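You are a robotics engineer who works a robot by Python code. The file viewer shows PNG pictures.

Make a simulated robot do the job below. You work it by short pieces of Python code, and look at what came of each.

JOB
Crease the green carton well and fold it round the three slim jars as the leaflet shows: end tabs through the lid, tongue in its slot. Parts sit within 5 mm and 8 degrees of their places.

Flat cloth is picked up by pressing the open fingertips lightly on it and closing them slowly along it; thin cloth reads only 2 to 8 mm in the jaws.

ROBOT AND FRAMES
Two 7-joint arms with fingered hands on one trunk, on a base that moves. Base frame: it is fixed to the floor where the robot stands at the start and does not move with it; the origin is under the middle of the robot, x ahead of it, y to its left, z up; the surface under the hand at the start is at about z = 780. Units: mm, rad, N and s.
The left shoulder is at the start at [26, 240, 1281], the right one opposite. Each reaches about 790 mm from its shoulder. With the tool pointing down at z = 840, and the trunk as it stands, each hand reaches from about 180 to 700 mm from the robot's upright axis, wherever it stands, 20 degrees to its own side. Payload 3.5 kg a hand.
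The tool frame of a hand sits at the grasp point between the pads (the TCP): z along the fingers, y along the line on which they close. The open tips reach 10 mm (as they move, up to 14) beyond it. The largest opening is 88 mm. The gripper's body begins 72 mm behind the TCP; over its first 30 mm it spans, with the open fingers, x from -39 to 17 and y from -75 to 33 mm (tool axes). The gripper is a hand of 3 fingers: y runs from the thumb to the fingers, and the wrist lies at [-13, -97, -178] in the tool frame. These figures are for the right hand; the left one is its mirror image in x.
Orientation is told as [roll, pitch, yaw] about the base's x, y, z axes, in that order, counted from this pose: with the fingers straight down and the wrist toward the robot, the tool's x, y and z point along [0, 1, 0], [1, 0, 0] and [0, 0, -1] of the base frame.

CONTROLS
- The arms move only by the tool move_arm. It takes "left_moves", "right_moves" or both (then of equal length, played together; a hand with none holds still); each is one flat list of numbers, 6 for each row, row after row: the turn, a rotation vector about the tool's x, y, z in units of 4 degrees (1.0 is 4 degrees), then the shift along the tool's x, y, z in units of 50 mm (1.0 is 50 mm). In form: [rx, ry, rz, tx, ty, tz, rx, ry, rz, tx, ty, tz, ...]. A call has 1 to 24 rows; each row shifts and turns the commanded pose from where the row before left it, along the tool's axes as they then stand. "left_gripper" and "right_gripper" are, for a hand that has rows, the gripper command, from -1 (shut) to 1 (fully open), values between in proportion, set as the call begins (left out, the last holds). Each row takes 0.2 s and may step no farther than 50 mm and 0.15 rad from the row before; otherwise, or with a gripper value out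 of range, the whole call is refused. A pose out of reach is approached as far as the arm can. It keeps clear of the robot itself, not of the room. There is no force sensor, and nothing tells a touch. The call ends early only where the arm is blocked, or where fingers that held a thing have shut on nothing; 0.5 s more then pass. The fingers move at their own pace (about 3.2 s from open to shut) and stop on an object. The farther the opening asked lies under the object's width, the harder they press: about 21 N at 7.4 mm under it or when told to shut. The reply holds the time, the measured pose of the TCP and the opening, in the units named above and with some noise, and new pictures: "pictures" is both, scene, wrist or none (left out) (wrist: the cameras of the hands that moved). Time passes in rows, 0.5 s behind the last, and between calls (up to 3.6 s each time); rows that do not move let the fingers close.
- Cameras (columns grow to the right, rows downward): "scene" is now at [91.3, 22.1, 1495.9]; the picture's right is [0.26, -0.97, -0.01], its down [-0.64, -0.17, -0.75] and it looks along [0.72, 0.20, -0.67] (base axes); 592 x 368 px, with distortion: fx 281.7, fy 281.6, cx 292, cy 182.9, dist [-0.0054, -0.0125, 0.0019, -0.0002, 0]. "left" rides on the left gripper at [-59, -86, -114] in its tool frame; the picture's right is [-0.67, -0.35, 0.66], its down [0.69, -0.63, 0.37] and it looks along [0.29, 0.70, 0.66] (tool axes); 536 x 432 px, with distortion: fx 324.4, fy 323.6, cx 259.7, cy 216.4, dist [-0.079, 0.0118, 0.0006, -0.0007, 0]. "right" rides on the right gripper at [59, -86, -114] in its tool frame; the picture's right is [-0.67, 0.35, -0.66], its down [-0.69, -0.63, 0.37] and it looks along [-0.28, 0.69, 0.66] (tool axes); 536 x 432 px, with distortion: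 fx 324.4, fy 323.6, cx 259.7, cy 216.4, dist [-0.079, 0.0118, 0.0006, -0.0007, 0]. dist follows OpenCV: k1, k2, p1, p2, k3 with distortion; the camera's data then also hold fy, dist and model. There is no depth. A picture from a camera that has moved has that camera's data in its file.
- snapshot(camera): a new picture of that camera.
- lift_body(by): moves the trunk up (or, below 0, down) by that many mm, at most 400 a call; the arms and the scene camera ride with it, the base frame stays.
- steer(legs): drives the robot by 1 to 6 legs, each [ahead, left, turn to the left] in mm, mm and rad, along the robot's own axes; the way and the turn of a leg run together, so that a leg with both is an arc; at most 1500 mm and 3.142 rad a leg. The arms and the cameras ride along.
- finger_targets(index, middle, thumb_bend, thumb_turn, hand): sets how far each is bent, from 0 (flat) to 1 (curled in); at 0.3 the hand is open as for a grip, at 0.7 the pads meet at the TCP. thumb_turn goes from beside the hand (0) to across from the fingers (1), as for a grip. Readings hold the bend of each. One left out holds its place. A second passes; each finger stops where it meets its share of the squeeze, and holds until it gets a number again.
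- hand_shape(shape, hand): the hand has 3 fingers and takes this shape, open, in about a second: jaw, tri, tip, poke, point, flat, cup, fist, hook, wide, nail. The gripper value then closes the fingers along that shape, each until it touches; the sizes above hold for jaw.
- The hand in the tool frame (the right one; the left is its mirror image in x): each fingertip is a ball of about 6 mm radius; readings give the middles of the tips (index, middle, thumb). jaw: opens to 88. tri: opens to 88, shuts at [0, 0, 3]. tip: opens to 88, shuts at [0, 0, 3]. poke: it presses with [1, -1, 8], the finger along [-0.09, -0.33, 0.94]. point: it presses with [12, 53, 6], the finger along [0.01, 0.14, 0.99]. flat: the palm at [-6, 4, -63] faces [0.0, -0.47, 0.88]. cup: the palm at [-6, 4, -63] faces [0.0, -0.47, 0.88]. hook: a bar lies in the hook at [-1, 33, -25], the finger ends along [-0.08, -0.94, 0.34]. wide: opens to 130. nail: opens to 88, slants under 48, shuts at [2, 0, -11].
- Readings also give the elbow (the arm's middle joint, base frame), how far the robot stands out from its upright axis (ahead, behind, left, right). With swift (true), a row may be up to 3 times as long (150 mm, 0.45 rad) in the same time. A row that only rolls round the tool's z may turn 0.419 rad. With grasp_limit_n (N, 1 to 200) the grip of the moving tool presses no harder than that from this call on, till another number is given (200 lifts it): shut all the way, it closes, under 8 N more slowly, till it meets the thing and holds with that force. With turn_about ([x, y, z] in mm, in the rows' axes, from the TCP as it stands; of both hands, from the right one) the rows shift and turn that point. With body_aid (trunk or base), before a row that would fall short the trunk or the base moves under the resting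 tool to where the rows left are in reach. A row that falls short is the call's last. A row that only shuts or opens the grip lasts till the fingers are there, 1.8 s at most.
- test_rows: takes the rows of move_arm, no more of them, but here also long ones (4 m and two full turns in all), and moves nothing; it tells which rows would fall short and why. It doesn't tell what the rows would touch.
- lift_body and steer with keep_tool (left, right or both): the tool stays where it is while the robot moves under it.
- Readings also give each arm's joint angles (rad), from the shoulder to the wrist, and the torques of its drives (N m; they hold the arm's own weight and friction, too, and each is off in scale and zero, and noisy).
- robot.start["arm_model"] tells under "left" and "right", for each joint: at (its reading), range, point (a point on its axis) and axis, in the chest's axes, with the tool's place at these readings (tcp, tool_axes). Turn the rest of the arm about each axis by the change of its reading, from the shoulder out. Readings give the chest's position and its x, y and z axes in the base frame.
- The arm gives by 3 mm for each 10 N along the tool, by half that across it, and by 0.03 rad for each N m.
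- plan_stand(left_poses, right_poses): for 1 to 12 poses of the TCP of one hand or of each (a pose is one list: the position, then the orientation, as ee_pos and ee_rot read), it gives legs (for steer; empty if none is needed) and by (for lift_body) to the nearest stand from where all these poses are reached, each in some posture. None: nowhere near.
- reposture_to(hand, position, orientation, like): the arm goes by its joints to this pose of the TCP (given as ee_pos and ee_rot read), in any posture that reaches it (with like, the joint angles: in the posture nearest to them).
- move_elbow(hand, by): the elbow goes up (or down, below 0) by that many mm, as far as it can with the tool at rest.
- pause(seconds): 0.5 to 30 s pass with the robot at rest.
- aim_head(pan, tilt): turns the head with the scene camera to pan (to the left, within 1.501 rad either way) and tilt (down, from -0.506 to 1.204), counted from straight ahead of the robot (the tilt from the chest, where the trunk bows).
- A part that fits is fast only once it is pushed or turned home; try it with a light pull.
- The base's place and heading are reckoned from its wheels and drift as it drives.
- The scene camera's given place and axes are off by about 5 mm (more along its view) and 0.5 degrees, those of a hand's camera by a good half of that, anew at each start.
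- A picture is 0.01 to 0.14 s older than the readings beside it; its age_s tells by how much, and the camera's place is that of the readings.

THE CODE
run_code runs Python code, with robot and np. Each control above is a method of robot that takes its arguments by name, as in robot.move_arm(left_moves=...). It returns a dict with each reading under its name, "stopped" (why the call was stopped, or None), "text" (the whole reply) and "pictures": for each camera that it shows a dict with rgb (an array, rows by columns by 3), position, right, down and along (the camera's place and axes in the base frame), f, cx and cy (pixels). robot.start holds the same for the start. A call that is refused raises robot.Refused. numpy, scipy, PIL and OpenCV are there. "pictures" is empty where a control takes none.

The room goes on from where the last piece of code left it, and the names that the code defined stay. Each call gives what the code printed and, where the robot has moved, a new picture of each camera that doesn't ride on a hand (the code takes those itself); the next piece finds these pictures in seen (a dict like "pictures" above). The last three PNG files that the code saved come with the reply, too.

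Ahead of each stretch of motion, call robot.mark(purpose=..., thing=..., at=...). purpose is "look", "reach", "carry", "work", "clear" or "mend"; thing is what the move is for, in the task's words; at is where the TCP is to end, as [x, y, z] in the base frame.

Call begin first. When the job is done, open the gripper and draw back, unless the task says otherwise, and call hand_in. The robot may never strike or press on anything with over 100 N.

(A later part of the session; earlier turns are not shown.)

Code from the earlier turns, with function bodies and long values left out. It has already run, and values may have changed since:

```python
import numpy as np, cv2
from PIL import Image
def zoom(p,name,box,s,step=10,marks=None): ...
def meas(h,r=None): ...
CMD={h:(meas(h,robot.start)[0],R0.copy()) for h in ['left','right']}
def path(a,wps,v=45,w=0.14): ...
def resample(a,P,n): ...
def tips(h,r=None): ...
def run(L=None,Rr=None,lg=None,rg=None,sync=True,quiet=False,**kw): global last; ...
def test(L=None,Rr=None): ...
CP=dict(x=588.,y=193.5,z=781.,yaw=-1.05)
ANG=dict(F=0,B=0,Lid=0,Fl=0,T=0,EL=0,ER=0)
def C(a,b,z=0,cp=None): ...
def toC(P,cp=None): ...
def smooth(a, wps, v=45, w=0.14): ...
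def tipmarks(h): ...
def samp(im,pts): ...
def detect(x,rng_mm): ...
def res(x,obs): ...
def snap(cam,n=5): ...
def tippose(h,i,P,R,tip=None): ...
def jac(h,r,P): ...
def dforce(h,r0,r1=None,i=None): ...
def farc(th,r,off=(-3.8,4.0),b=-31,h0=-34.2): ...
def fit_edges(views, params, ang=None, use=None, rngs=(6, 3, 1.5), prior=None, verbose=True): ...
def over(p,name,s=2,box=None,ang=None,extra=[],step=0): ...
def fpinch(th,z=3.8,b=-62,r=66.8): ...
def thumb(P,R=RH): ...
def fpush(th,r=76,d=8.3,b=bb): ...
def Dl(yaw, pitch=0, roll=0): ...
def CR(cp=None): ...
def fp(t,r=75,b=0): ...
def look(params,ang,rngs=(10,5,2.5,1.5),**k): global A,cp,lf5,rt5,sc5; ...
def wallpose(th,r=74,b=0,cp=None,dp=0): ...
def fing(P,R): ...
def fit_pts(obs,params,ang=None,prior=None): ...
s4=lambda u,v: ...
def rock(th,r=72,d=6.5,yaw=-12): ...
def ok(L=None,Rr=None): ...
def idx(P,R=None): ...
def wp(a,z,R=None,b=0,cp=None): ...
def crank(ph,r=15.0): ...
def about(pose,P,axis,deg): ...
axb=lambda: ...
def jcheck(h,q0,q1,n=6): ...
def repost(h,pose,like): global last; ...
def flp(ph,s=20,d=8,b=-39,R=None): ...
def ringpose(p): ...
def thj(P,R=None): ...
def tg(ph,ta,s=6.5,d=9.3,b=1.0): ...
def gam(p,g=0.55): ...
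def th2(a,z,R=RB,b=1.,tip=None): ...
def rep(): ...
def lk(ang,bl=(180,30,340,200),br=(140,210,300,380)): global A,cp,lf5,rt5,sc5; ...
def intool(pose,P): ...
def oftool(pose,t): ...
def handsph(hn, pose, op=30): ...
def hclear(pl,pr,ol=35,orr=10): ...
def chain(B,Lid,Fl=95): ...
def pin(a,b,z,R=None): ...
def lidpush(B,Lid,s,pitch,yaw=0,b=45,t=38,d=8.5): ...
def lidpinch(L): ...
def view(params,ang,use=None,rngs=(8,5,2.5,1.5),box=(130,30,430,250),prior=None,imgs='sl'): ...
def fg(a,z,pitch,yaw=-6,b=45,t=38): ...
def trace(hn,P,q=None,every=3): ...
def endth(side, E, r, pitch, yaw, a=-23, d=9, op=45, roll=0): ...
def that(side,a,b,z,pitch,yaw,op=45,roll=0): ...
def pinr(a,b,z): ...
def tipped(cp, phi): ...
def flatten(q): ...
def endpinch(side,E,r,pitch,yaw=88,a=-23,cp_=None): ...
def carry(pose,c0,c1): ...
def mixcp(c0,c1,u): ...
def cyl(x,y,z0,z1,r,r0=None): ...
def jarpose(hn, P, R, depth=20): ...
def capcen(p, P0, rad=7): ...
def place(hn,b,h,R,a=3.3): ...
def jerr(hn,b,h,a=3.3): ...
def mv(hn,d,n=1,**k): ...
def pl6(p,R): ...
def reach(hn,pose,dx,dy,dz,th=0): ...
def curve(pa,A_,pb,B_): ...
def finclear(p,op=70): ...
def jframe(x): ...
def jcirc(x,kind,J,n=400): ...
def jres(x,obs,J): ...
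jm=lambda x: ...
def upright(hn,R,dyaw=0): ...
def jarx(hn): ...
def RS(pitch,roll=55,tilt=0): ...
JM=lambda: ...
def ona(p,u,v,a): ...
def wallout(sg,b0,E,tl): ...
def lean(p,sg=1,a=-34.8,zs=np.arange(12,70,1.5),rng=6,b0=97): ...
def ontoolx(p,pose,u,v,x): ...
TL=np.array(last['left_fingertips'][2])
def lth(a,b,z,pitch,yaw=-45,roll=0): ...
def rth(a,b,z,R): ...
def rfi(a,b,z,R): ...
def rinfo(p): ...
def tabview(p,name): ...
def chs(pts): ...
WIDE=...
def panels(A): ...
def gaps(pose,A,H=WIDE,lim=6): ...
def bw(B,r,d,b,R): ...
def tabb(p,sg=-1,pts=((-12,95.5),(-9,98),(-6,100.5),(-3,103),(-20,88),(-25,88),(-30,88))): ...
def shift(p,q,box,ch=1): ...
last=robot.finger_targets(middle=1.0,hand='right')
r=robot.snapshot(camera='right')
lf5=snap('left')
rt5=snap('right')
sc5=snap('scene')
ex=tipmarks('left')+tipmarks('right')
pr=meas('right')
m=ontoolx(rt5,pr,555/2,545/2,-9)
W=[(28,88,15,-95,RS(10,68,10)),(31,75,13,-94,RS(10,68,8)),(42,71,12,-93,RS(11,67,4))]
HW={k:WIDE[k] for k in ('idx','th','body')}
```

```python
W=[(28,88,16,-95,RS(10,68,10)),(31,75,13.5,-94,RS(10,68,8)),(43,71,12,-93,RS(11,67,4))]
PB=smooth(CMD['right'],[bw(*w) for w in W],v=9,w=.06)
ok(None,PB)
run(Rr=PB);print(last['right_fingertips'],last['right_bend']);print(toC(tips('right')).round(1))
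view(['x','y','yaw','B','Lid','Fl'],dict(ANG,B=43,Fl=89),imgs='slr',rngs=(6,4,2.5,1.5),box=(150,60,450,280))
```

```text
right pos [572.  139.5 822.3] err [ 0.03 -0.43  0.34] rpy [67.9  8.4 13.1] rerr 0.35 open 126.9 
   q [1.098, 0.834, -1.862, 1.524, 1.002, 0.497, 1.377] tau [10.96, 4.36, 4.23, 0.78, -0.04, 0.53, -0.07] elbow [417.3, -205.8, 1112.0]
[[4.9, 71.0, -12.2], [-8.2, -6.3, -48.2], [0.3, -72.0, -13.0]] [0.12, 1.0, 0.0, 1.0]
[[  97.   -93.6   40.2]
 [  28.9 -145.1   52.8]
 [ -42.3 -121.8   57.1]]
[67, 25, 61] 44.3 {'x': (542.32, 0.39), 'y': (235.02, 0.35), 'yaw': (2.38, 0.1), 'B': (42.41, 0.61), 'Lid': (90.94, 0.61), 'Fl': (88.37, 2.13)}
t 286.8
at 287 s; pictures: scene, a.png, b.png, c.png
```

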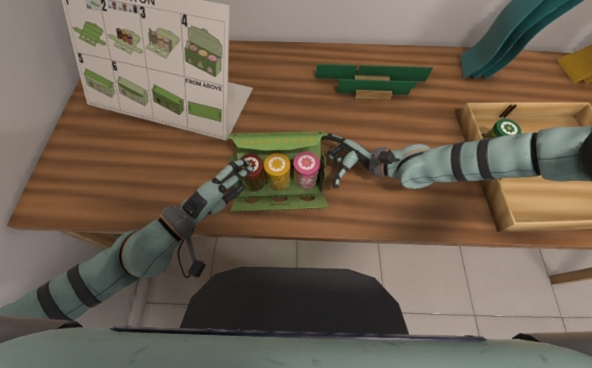

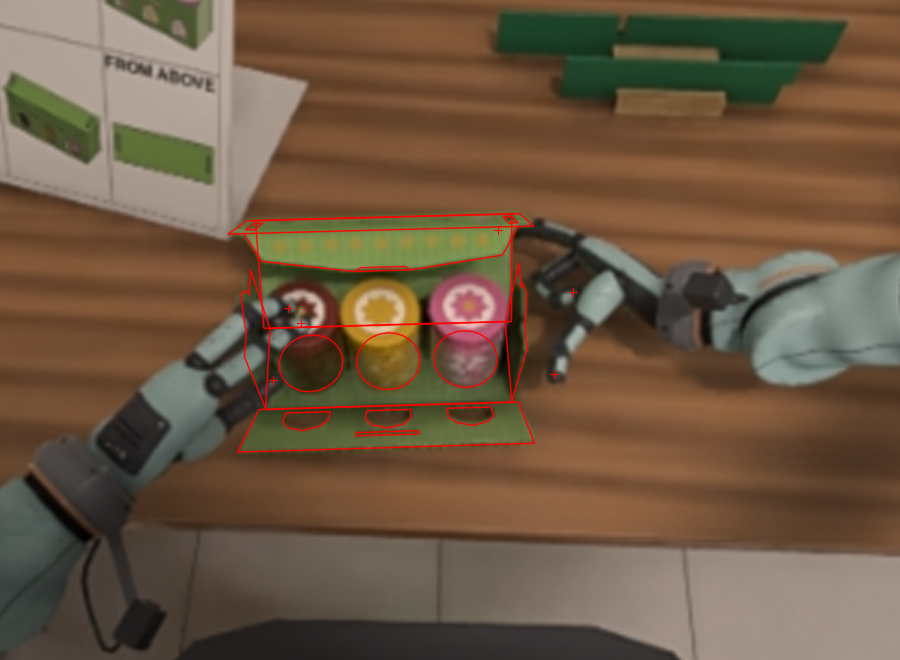

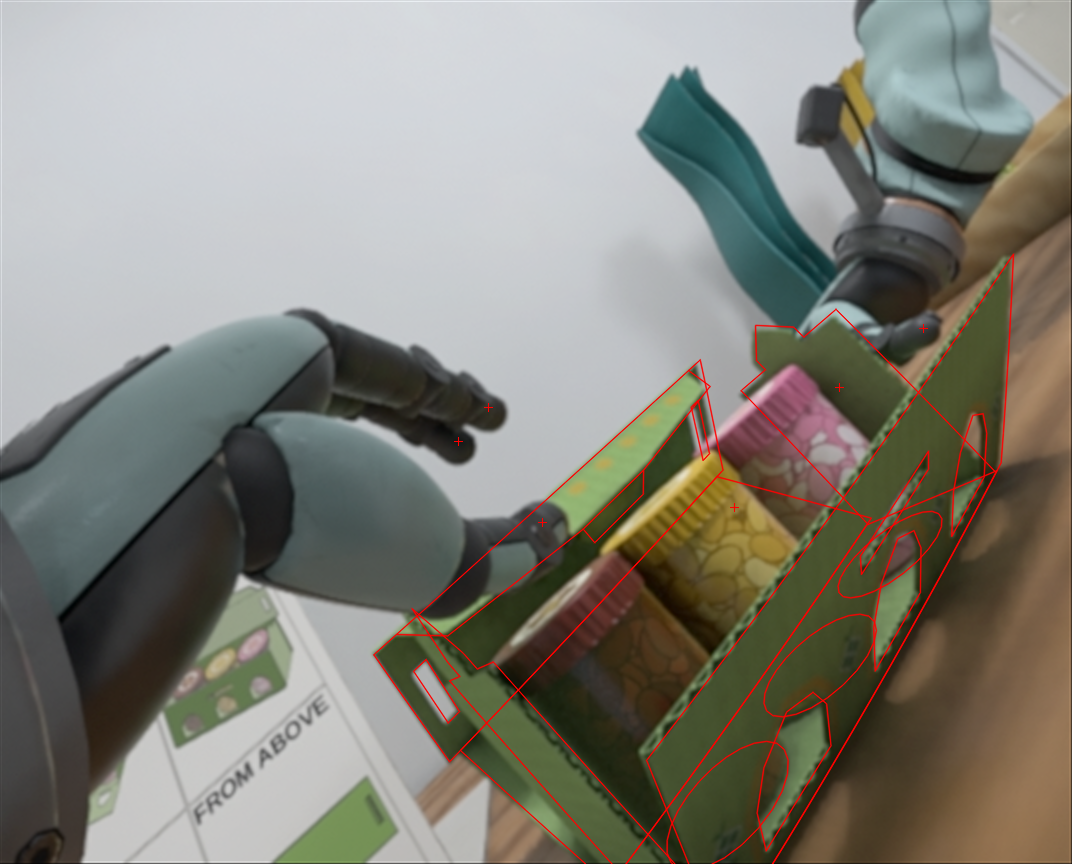

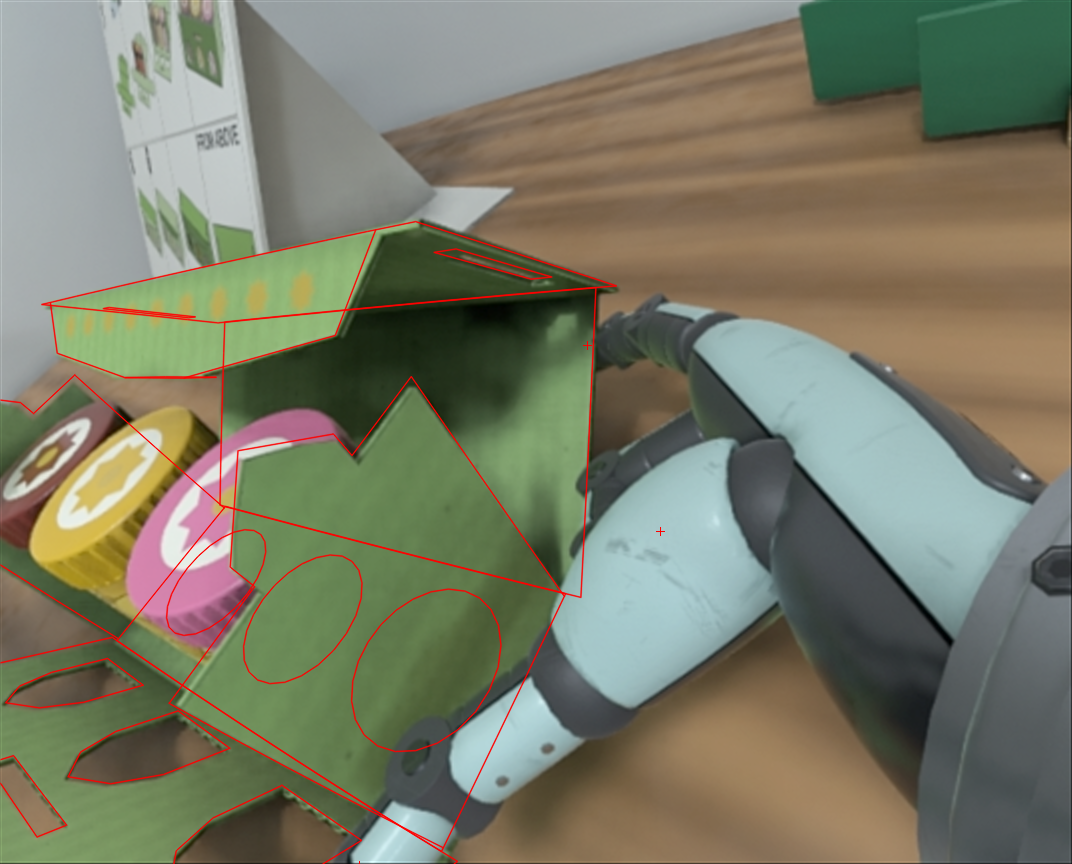

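```python
lfB=snap('left',10);scB=snap('scene',10)
W=[(62,71,11.5,-93,RS(11,66,-4)),(70,70,11.5,-93,RS(11,66,-7)),(79,69,11.5,-93,RS(11,65,-11))]
PB=smooth(CMD['right'],[bw(*W[0])],v=8,w=.06);PB+=smooth(PB[-1],[bw(*w) for w in W[1:]],v=4,w=.06)
for w in W: print(gaps(bw(*w),dict(ANG,B=w[0],Lid=min(91,152-w[0])),HW))
ok(None,PB)
run(Rr=PB);print(last['right_fingertips'],last['right_bend']);print(toC(tips('right')).round(1))
view(['x','y','yaw','B','Lid','Fl'],dict(ANG,B=78,Lid=74,Fl=90),imgs='slr',rngs=(6,4,2.5,1.5),box=(150,60,450,280))
```

```text
['idx-B 0.2 n0.77 r77 w-101', 'idx-Lid 1.9 n-0.89 r0 w-108']
['idx-B 0.6 n0.79 r76 w-101', 'idx-Lid 2.3 n-0.77 r0 w-108']
['idx-B 0.9 n0.82 r76 w-101', 'idx-Lid 2.2 n-0.69 r0 w-108']
right pos [538.  138.1 829.2] err [-0.37 -0.14 -0.23] rpy [63.5 -6.  12.8] rerr 0.22 open 127.4 
   q [0.841, 0.922, -1.593, 1.691, 1.124, 0.428, 0.848] tau [9.64, 4.37, 4.24, 2.59, -0.19, 0.48, -0.04] elbow [366.8, -236.2, 1074.0]
[[5.2, 71.0, -13.3], [-8.2, -6.3, -48.2], [0.3, -72.0, -13.0]] [0.12, 1.0, 0.0, 1.0]
[[  60.9  -94.3   66.4]
 [  -8.6 -144.5   61.8]
 [ -78.3 -121.1   46.9]]
[77, 22, 69] 65.8 {'x': (543.56, 0.36), 'y': (234.03, 0.34), 'yaw': (2.59, 0.08), 'B': (78.29, 0.5), 'Lid': (74.04, 0.83), 'Fl': (91.74, 2.93)}
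t 288.6
at 289 s; pictures: scene, a.png, b.png, c.png
```

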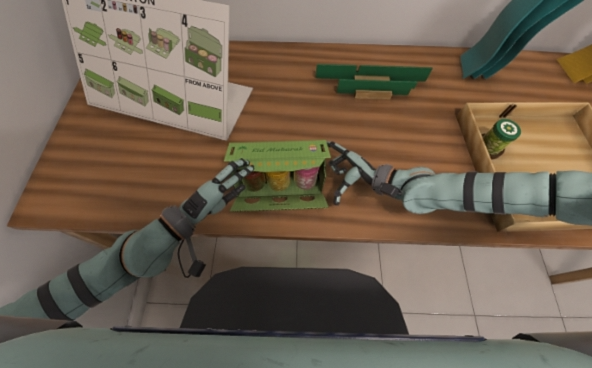

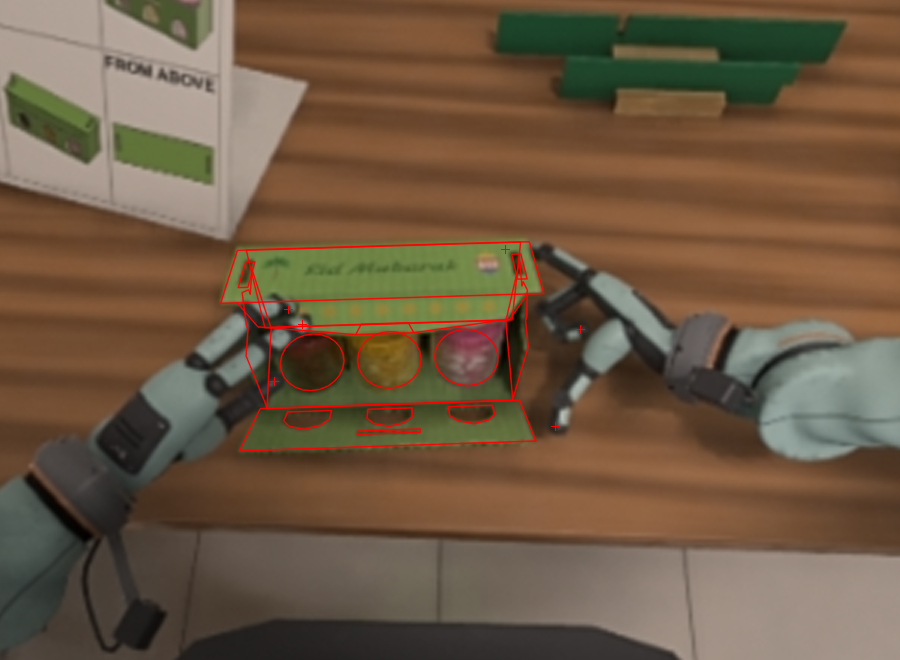

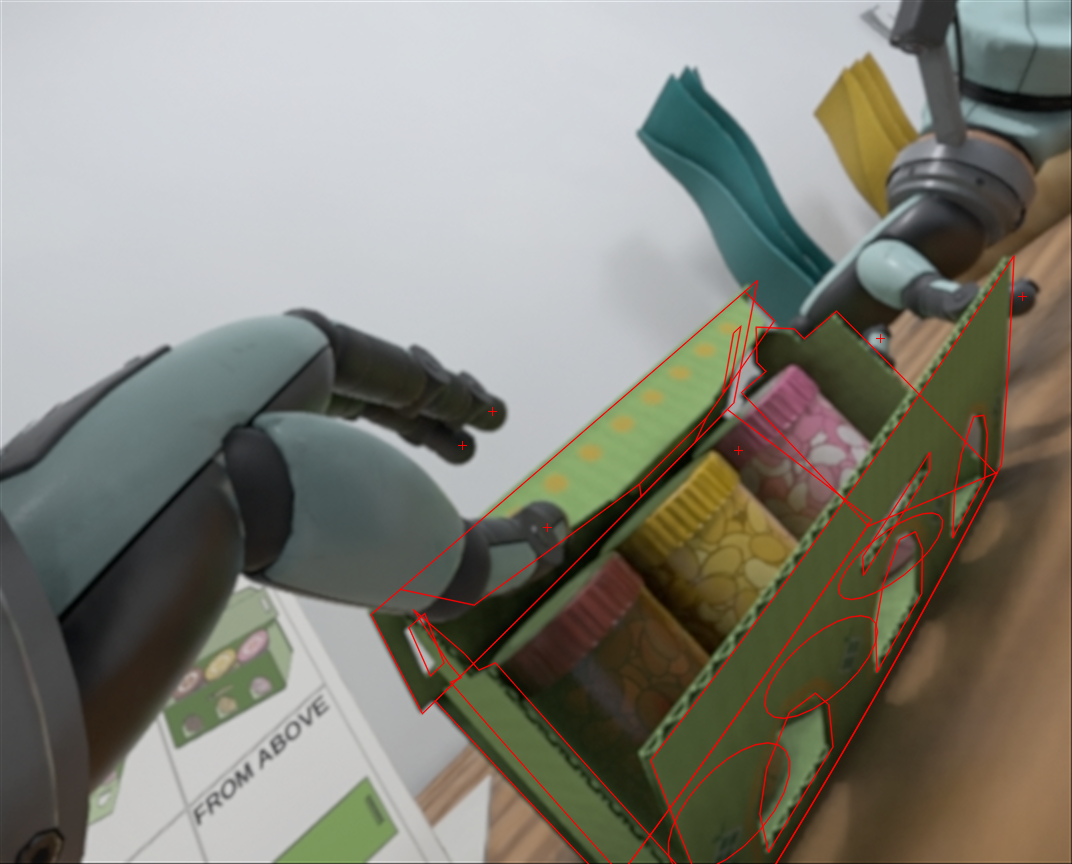

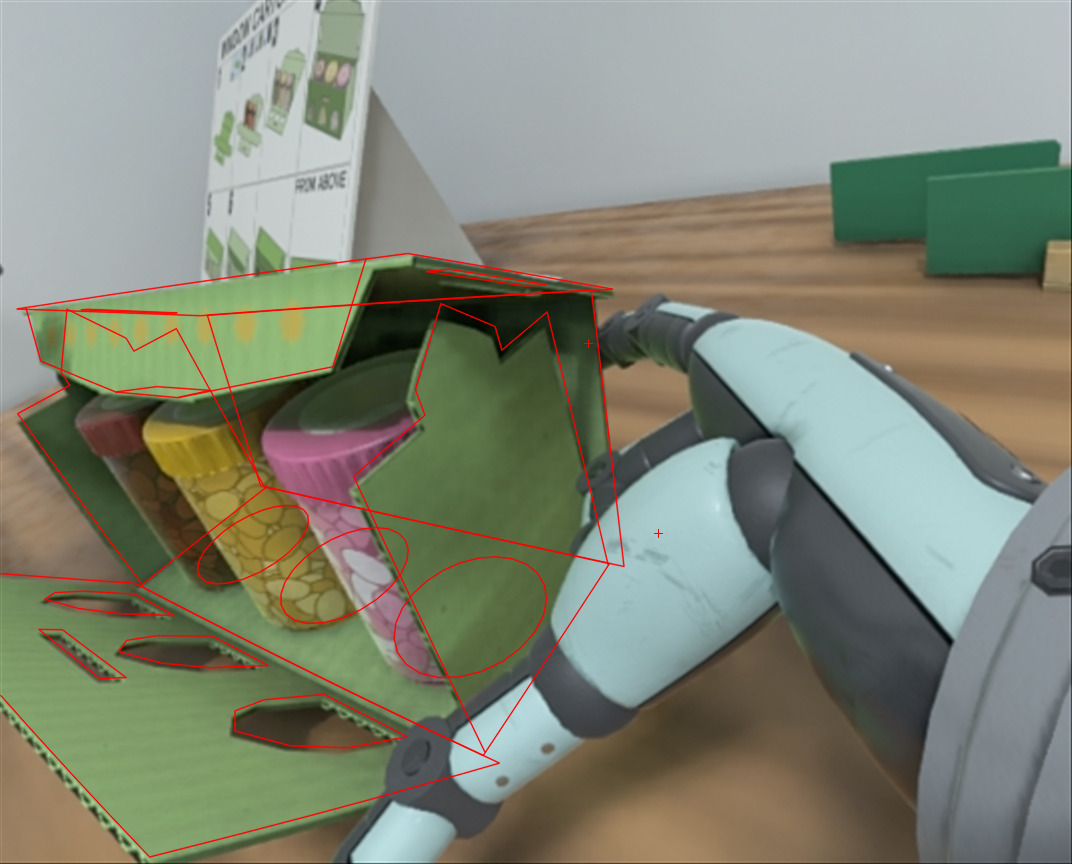

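```python
lfC=snap('left',15);scC=snap('scene',15);rtC=snap('right',15)
print('front R',shift(scB,scC,(295,196,330,212)),'front L',shift(scB,scC,(228,196,262,214)),'table',shift(scB,scC,(205,100,245,122)))
print('left cam: front',shift(lfB,lfC,(370,340,420,425)),'bg',shift(lfB,lfC,(315,30,380,100)),'EL edge',shift(lfB,lfC,(250,338,275,365)))
Image.fromarray(np.hstack([zoom(gam(p,.6),None,(180,290,260,370),8,10,None) for p in (lfB,lfC)])).save('a.png')
zoom(gam(rtC,.55),'b.png',(160,115,320,235),7,10,None)
zoom(gam(scC,.7),'c.png',(215,130,340,200),9,10,None)
```

```text
front R [-0.68  0.11  0.04] front L [-0.06 -0.02  0.03] table [ 0.    0.05 -0.04]
left cam: front [-0.01  0.48  0.03] bg [-0.01  0.09  0.03] EL edge [-0.07  0.62  0.06]
at 289 s; pictures: a.png, b.png, c.png
```

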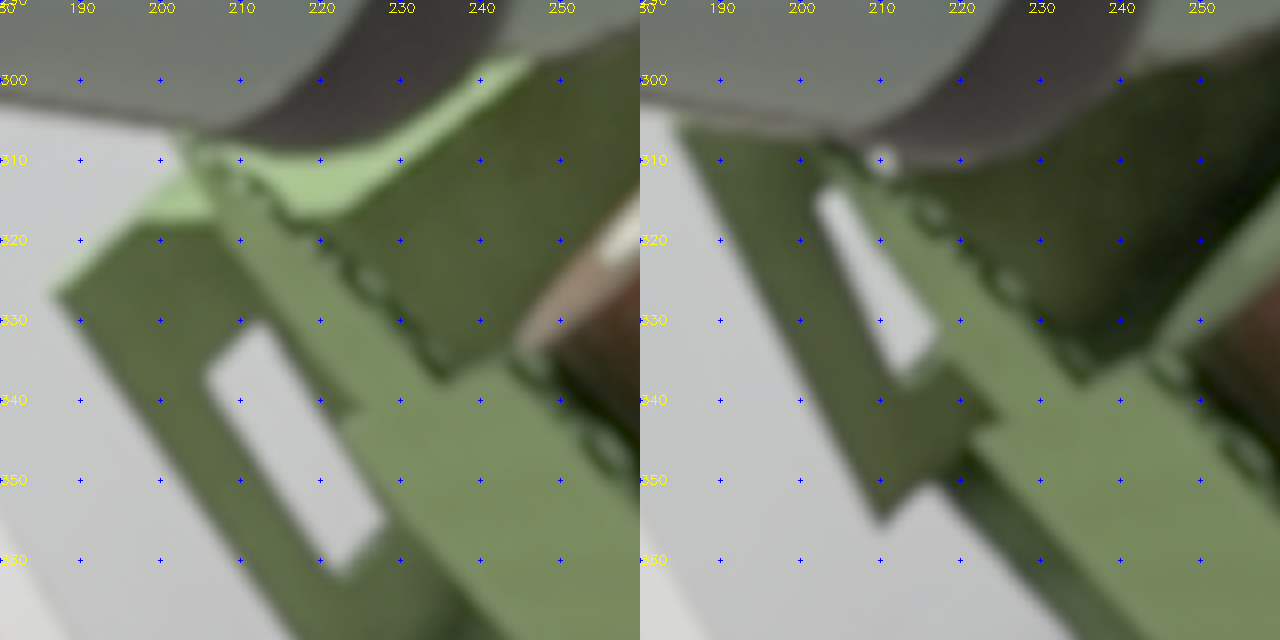

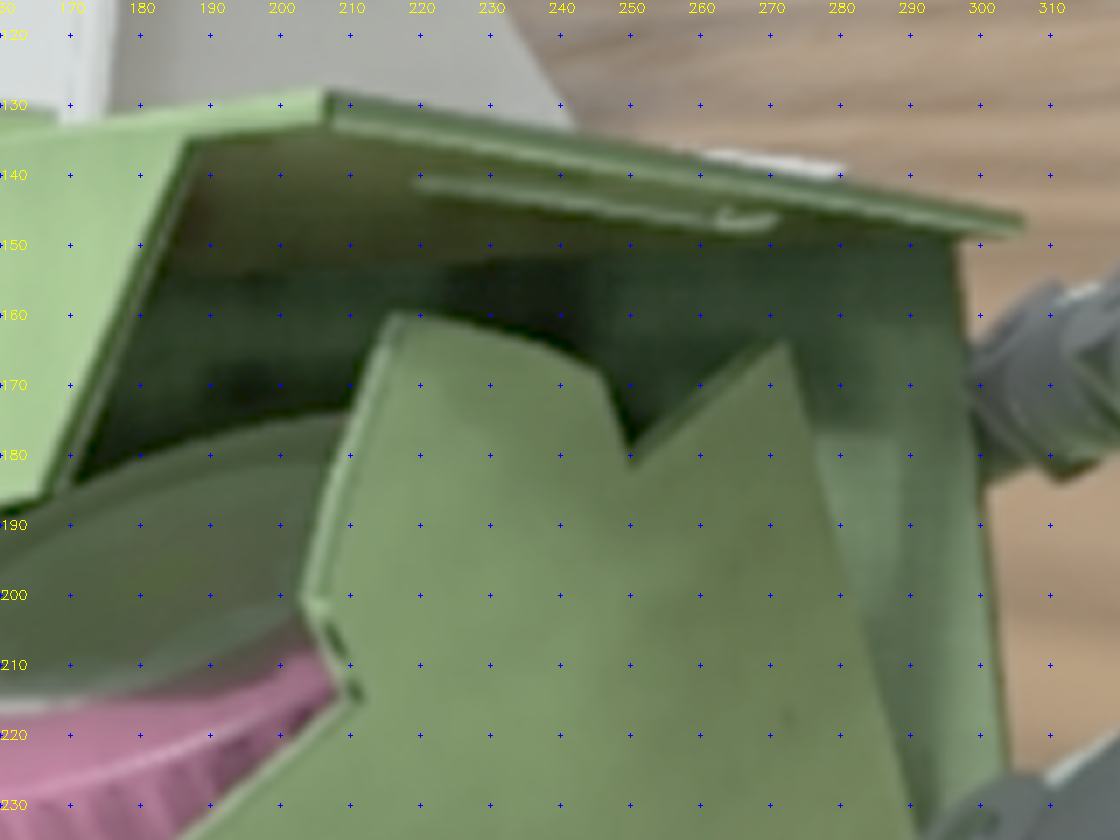

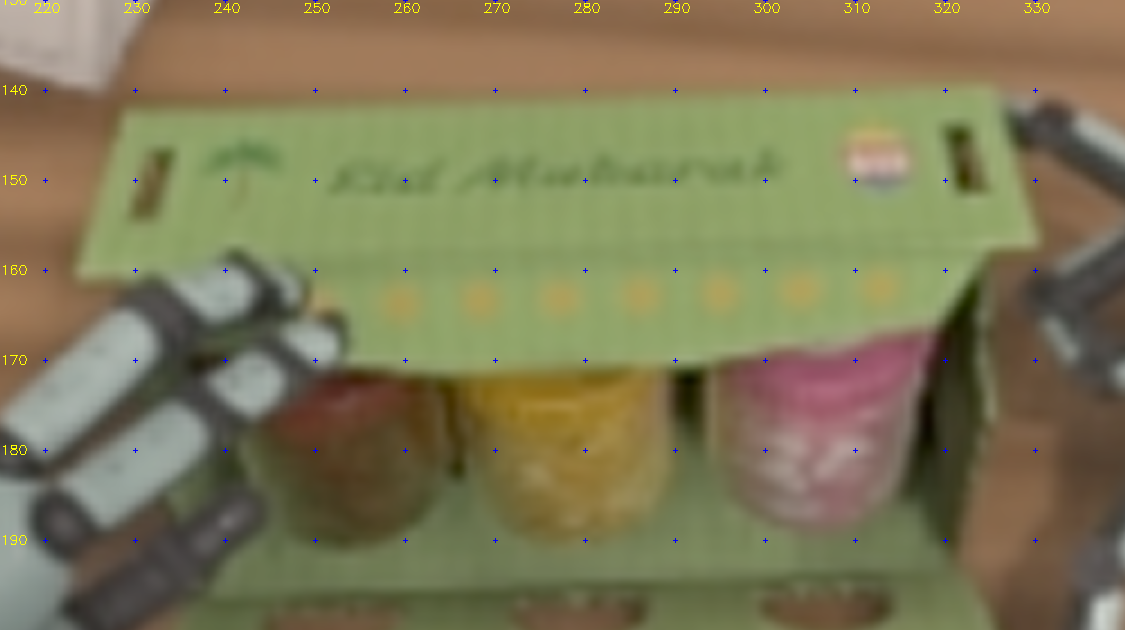

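```python
ANG.update(B=78.3,Lid=74,Fl=90,ER=88.6)
def lth(a,b,z,pitch=-55,yaw=-35,roll=0): return tippose('left',2,C(a,b,z),Dl(CP['yaw']+yaw,pitch,roll),TL)
PL=smooth(CMD['left'],[lth(-46,52,90,-55,-37),lth(-32,42,86.5)],v=12,w=.06);PL+=smooth(PL[-1],[lth(-25,37,86.5),lth(-19,33,88.5)],v=6)
PL2=smooth(PL[-1],[lth(-20,33,95),lth(-40,33,104)],v=4)
trace('left',PL+PL2,every=3);test(L=PL+PL2)
for R_,r_,d_ in ((RS(3,65,-15),66,12),(RS(2,65,-16),66,12.3),(RS(1,65,-16),66,12.3)):
    p=bw(90,r_,d_,-93,R_);print(gaps(p,dict(ANG,B=90,Lid=90),HW,8));rinfo(p)
    print('  thumb path',[toC(oftool(p,t)).round().tolist() for t in ((0,-60,-5),(1,-46,1),(3,-20,3))],'knuckle',toC(oftool(p,(-10,13,-14))).round(1),toC(oftool(p,(-12,12,-21))).round(1))
PR2=smooth(CMD['right'],[bw(90,66,12.3,-93,RS(2,65,-16))],v=4);trace('right',PR2);test(Rr=PR2)
```

```text
0 [-0.12  0.78 -0.72  2.09 -1.87 -0.29  2.44] 0.0 0.08
3 [-0.12  0.58 -0.7   2.   -1.77 -0.3   2.23] 0.0 0.06
6 [-0.1   0.53 -0.67  1.98 -1.74 -0.25  2.16] 0.0 0.03
9 [-0.14  0.49 -0.62  2.02 -1.7  -0.17  2.04] 0.0 0.04
12 [-0.18  0.47 -0.61  2.05 -1.69 -0.15  1.99] 0.0 0.01
14 [-0.2   0.48 -0.62  2.07 -1.69 -0.16  1.99] 0.0 0.01
every row is in reach
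left fingertips at the last pose, as now bent (base frame): [[526.0, 251.0, 921.0], [535.0, 263.0, 921.0], [501.0, 266.0, 884.0]]
['idx-B 0.2 n0.81 r73 w-101', 'idx-Lid 4.3 n-0.91 r0 w-108', 'idx-ER 4.2 n0.41 r70 w35', 'th-F 4.9 n0.57 r56 w-101']
   tips [[48.0, -93.0, 66.0], [52.0, -98.0, 54.0], [-89.0, -103.0, 29.0]] wrist [-120. -259.   81.] cam [-122. -170.  120.]
  thumb path [[-77.0, -95.0, 28.0], [-63.0, -89.0, 30.0], [-38.0, -85.0, 37.0]] knuckle [  -4.3 -104.2   40.6] [  -5.2 -111.4   41.5]
['idx-B 0.1 n0.81 r73 w-101', 'idx-Lid 4.6 n-0.92 r0 w-108', 'idx-ER 4.2 n0.41 r70 w35', 'th-F 4.1 n0.55 r53 w-101']
   tips [[48.0, -93.0, 66.0], [52.0, -98.0, 54.0], [-88.0, -101.0, 26.0]] wrist [-122. -257.   76.] cam [-125. -168.  115.]
  thumb path [[-76.0, -93.0, 25.0], [-62.0, -87.0, 27.0], [-37.0, -83.0, 35.0]] knuckle [  -3.5 -103.3   39.2] [  -4.6 -110.5   40.1]
['idx-B -0.1 n0.80 r73 w-101', 'idx-Lid 4.7 n-0.92 r0 w-108', 'idx-ER 4.1 n0.41 r70 w35', 'th-F 2.8 n0.66 r52 w-101']
   tips [[48.0, -93.0, 66.0], [52.0, -98.0, 54.0], [-88.0, -98.0, 25.0]] wrist [-125. -254.   74.] cam [-126. -165.  113.]
  thumb path [[-75.0, -91.0, 24.0], [-62.0, -85.0, 26.0], [-37.0, -82.0, 34.0]] knuckle [  -3.5 -102.4   38.8] [  -4.6 -109.6   39.6]
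0 [ 0.78  0.91 -1.53  1.69  1.16  0.43  0.75] 0.0 0.1
3 [ 0.61  0.86 -1.38  1.7   1.22  0.45  0.51] 0.0 0.07
4 [ 0.55  0.84 -1.34  1.69  1.22  0.47  0.44] 0.0 0.06
every row is in reach
right fingertips at the last pose, as now bent (base frame): [[595.0, 143.0, 848.0], [523.0, 100.0, 832.0], [460.0, 130.0, 807.0]]
at 289 s; pictures: scene
```

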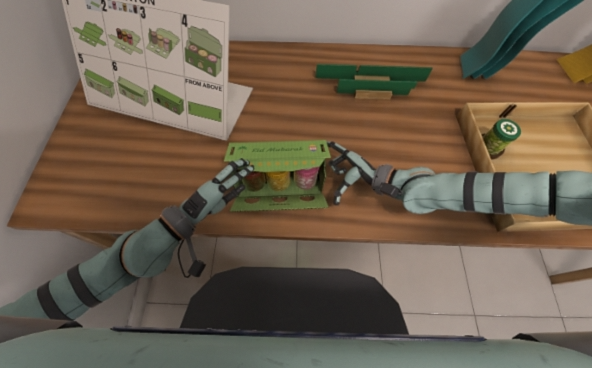

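```python
robot.mark(purpose='reach',thing='lid flap of the green carton',at=list(map(float,PL[-1][0])))
last=robot.finger_targets(index=0.17,middle=0.17,hand='left')
PR1=path(CMD['right'],[bw(81.3,68,11.5,-93,RS(9.5,65,-12))],v=1.2)
ok(PL,PR1)
run(L=PL,Rr=PR1,sync=False);print(last['left_fingertips'],last['left_bend']);print(toC(tips('left')).round(1),toC(tips('right')).round(1))
view(['B','Lid','Fl'],dict(ANG,B=80.5,Lid=70.5,Fl=90),imgs='slr',rngs=(4,2.5,1.5),box=(150,60,450,280))
```

```text
left pos [524.  271.8 867.4] err [-0.96 -0.12  0.6 ] rpy [ -0.  -54.8 -31.9] rerr 0.47 open 47.4 
   q [-0.141, 0.475, -0.618, 1.984, -1.847, -0.176, 2.185] tau [3.06, 2.15, 0.88, 3.99, 0.04, -0.26, 0.03] elbow [134.8, 564.3, 932.4]
right pos [535.6 139.3 827.4] err [-0.33 -0.52  0.02] rpy [63.2 -7.8 11.5] rerr 0.32 open 127.5 
   q [0.777, 0.915, -1.531, 1.703, 1.164, 0.415, 0.747] tau [8.54, 4.12, 4.35, 2.8, -0.11, 0.36, -0.07] elbow [355.2, -236.3, 1064.6]
[[-6.9, 65.0, -5.1], [8.7, 69.0, -0.8], [-4.7, 2.8, -0.6]] [0.16, 0.17, 0.78, 0.98]
[[  6.6  12.5 142.6]
 [ 20.3  22.1 143.4]
 [-18.7  32.6  89.2]] [[  58.   -94.6   66.8]
 [ -12.4 -143.2   60. ]
 [ -81.1 -118.2   42.8]]
[69, 12, 57] 61.7 {'B': (79.39, 0.63), 'Lid': (71.78, 0.96), 'Fl': (85.74, 3.93)}
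t 292.2
at 292 s; pictures: scene, a.png, b.png, c.png
```

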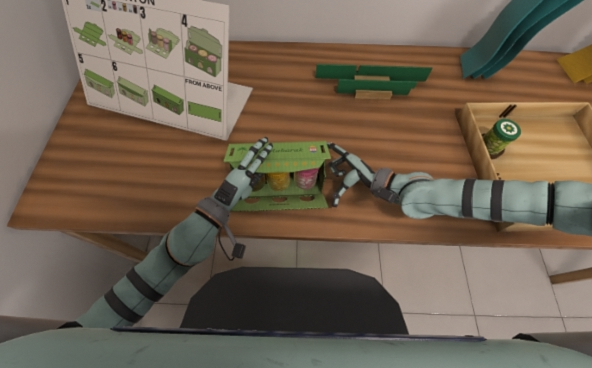

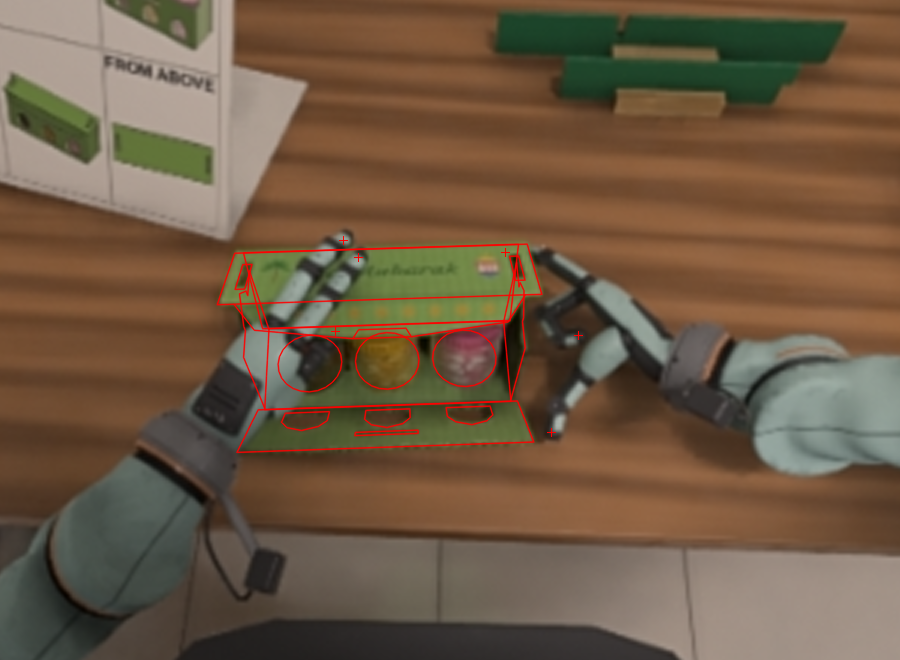

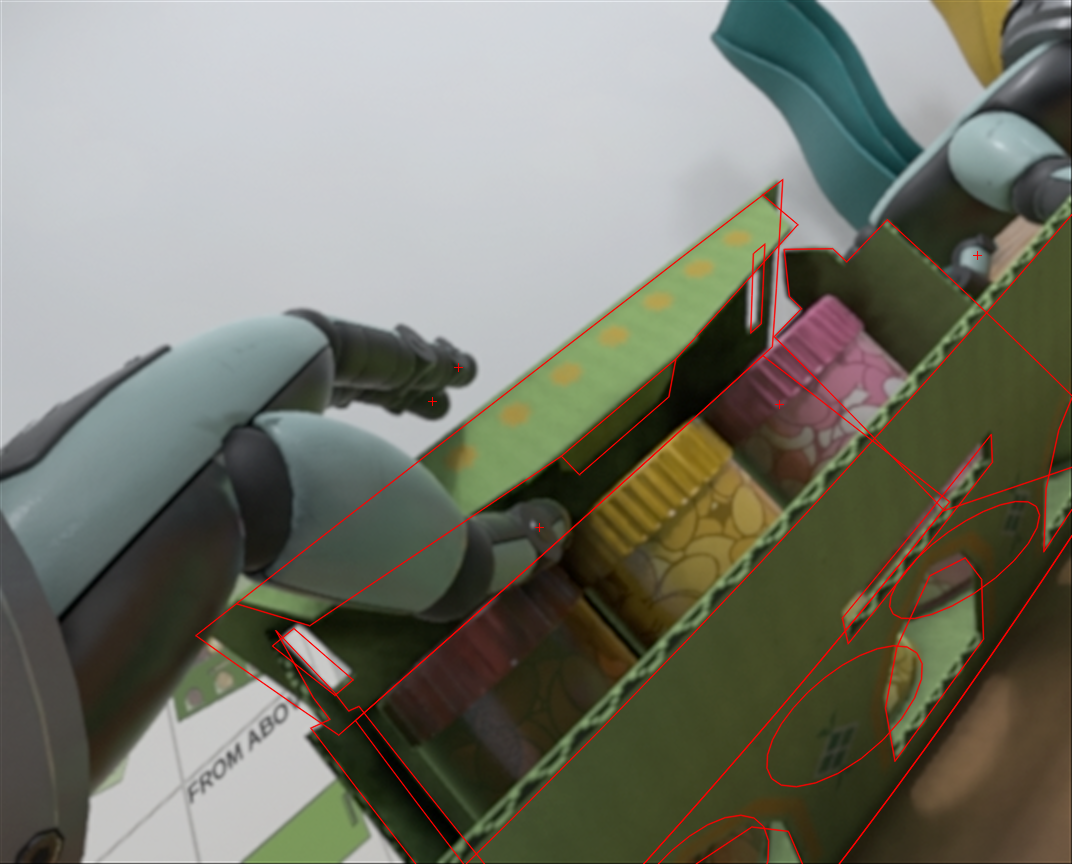

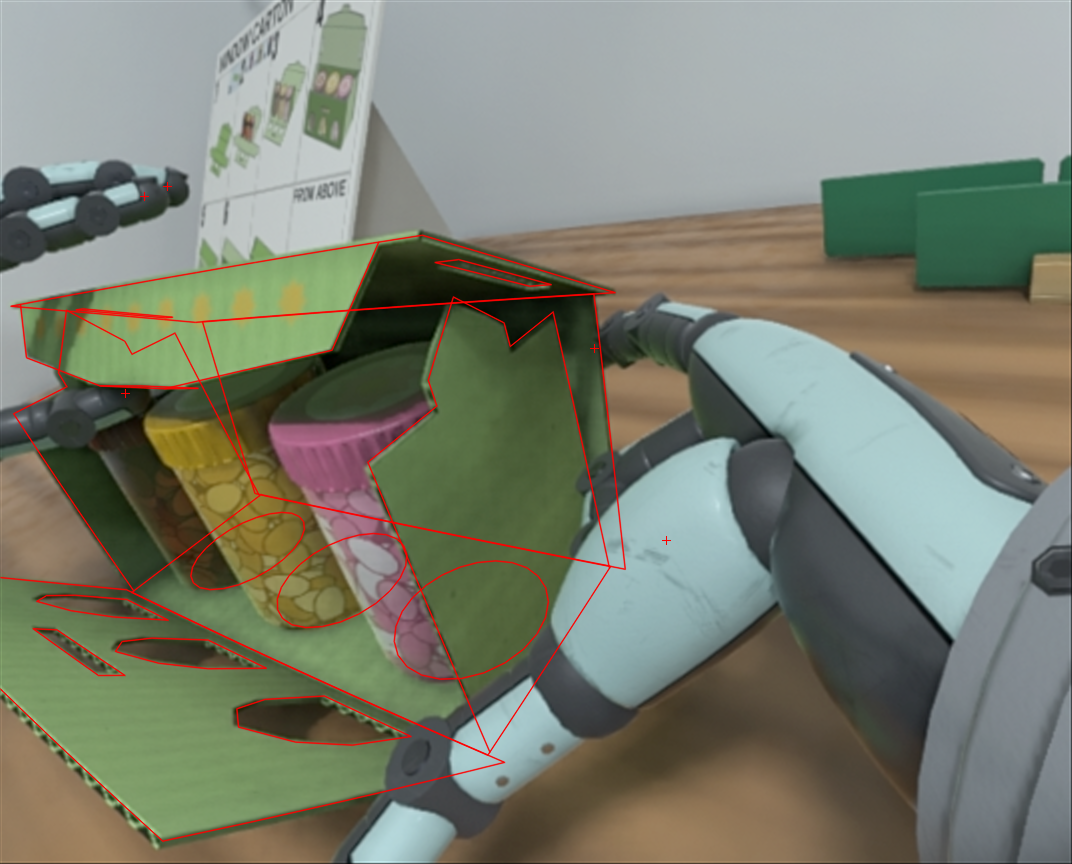

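```python
PL2=path(CMD['left'],[lth(-20,33,94.5)],v=3.1);PL2+=resample(PL2[-1],[lth(-39,33,103.5)],7)
PR2=[CMD['right']]*1+resample(CMD['right'],[bw(90,66,12,-92.5,RS(2,65,-16))],8)
print(len(PL2),len(PR2));ok(PL2,PR2)
robot.mark(purpose='work',thing='back wall and lid of the green carton',at=list(map(float,PR2[-1][0])))
run(L=PL2,Rr=PR2,grasp_limit_n=4);print(last['left_fingertips'],last['right_fingertips']);print(toC(tips('left')).round(1),toC(tips('right')).round(1))
view(['B','Lid','Fl','F'],dict(ANG,B=89,Lid=60,Fl=76),imgs='slr',rngs=(6,4,2.5,1.5),box=(150,60,450,280))
```

```text
9 9
left pos [502.7 270.  881.7] err [-2.28 -0.99 -0.1 ] rpy [ -0.  -54.8 -31.9] rerr 0.47 open 41.6 
   q [-0.244, 0.417, -0.564, 2.075, -1.845, -0.072, 2.054] tau [2.31, 1.88, 0.28, 4.02, 0.09, -0.25, 0.05] elbow [102.1, 548.9, 933.3]
right pos [528.8 146.6 820.6] err [-0.19 -1.86  1.09] rpy [ 64.3 -14.9   4.6] rerr 0.32 open 127.6 
   q [0.56, 0.848, -1.349, 1.712, 1.253, 0.468, 0.412] tau [7.39, 4.39, 3.98, 3.3, -0.14, 0.27, -0.06] elbow [316.3, -236.8, 1020.1]
[[-5.7, 59.1, -1.6], [8.7, 69.0, -0.8], [-4.8, 2.3, -0.1]] [[5.2, 71.0, -13.3], [-8.2, -6.3, -48.2], [0.3, -72.0, -13.0]]
[[-14.5  13.  150.1]
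 [ -1.1  21.3 157.7]
 [-40.   31.7 102.8]] [[  48.3  -95.6   68.2]
 [ -25.9 -135.4   51.2]
 [ -88.6 -102.2   27. ]]
[63, 11, 22] 53.8 {'B': (88.69, 0.9), 'Lid': (59.29, 2.27), 'Fl': (73.59, 11.81), 'F': (47.15, 0.15)}
t 294.4
at 294 s; pictures: scene, a.png, b.png, c.png
```

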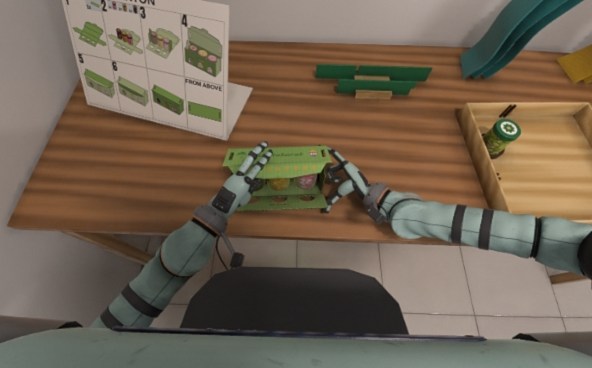

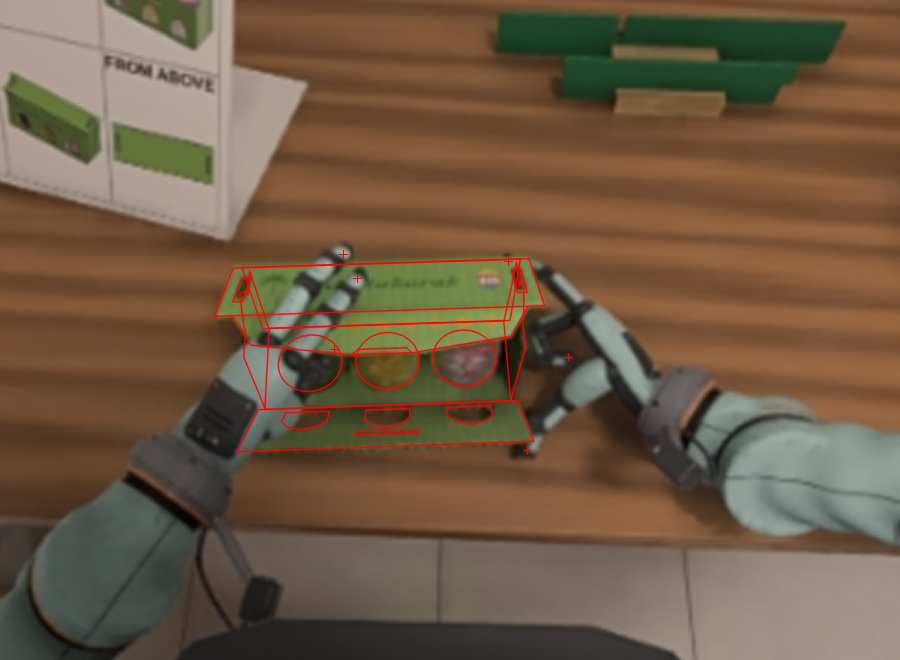

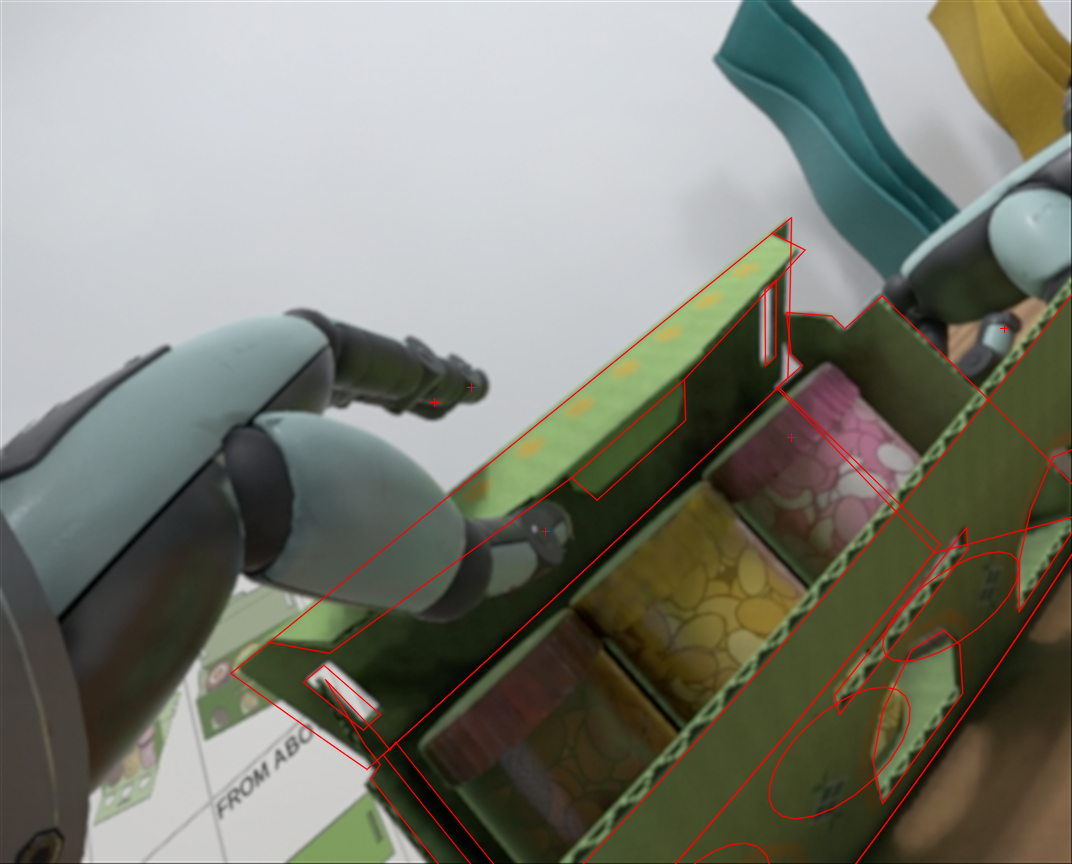

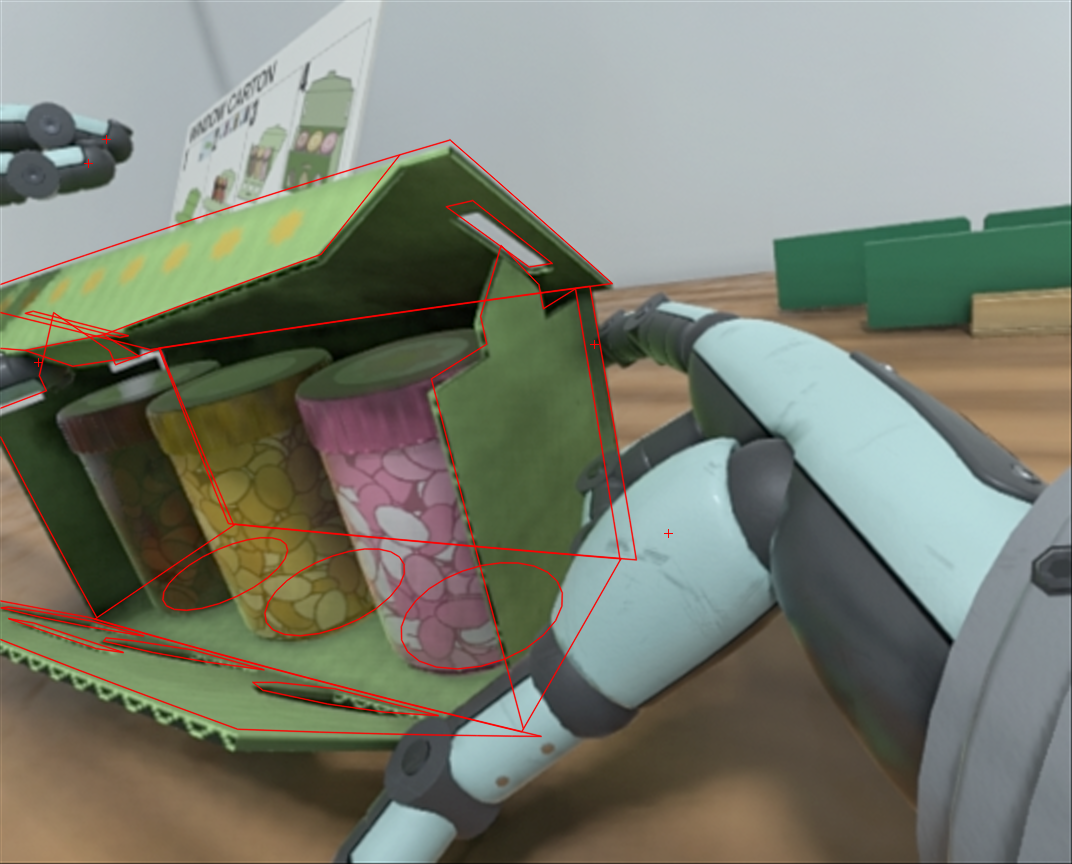

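```python
rtD=snap('right',10);lfD=snap('left',10);scD=snap('scene',10)
robot.mark(purpose='work',thing='front wall of the green carton',at=list(map(float,CMD['right'][0])))
last=robot.finger_targets(middle=0.82,thumb_bend=0.50,hand='right');print(last['stopped'],last['right_fingertips'],last['right_bend'],last['left_fingertips'])
print(toC(tips('right')).round(1))
```

```text
None [[5.2, 71.0, -13.3], [-7.7, -5.6, -40.8], [-14.3, -56.6, -3.8]] [0.12, 0.94, 0.11, 1.0] [[-7.4, 58.0, -1.9], [8.7, 69.0, -0.8], [-4.8, 2.3, -0.1]]
[[  48.4  -95.5   68.3]
 [ -24.7 -128.4   48.9]
 [ -69.3  -99.5   14.5]]
at 296 s; pictures: scene
```

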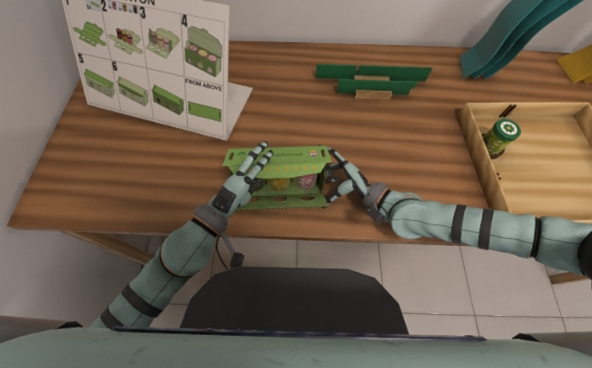

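```python
view(['B','Lid','Fl','F'],dict(ANG,B=89,Lid=60,Fl=74,F=80),imgs='slr',rngs=(10,6,4,2.5,1.5),box=(150,60,450,280))
```

```text
[33, 6, 10] 26.7 {'B': (88.79, 1.32), 'Lid': (58.8, 3.06), 'Fl': (74.3, 11.81), 'F': (76.57, 0.53)}
t 295.7
at 296 s; pictures: a.png, b.png, c.png
```

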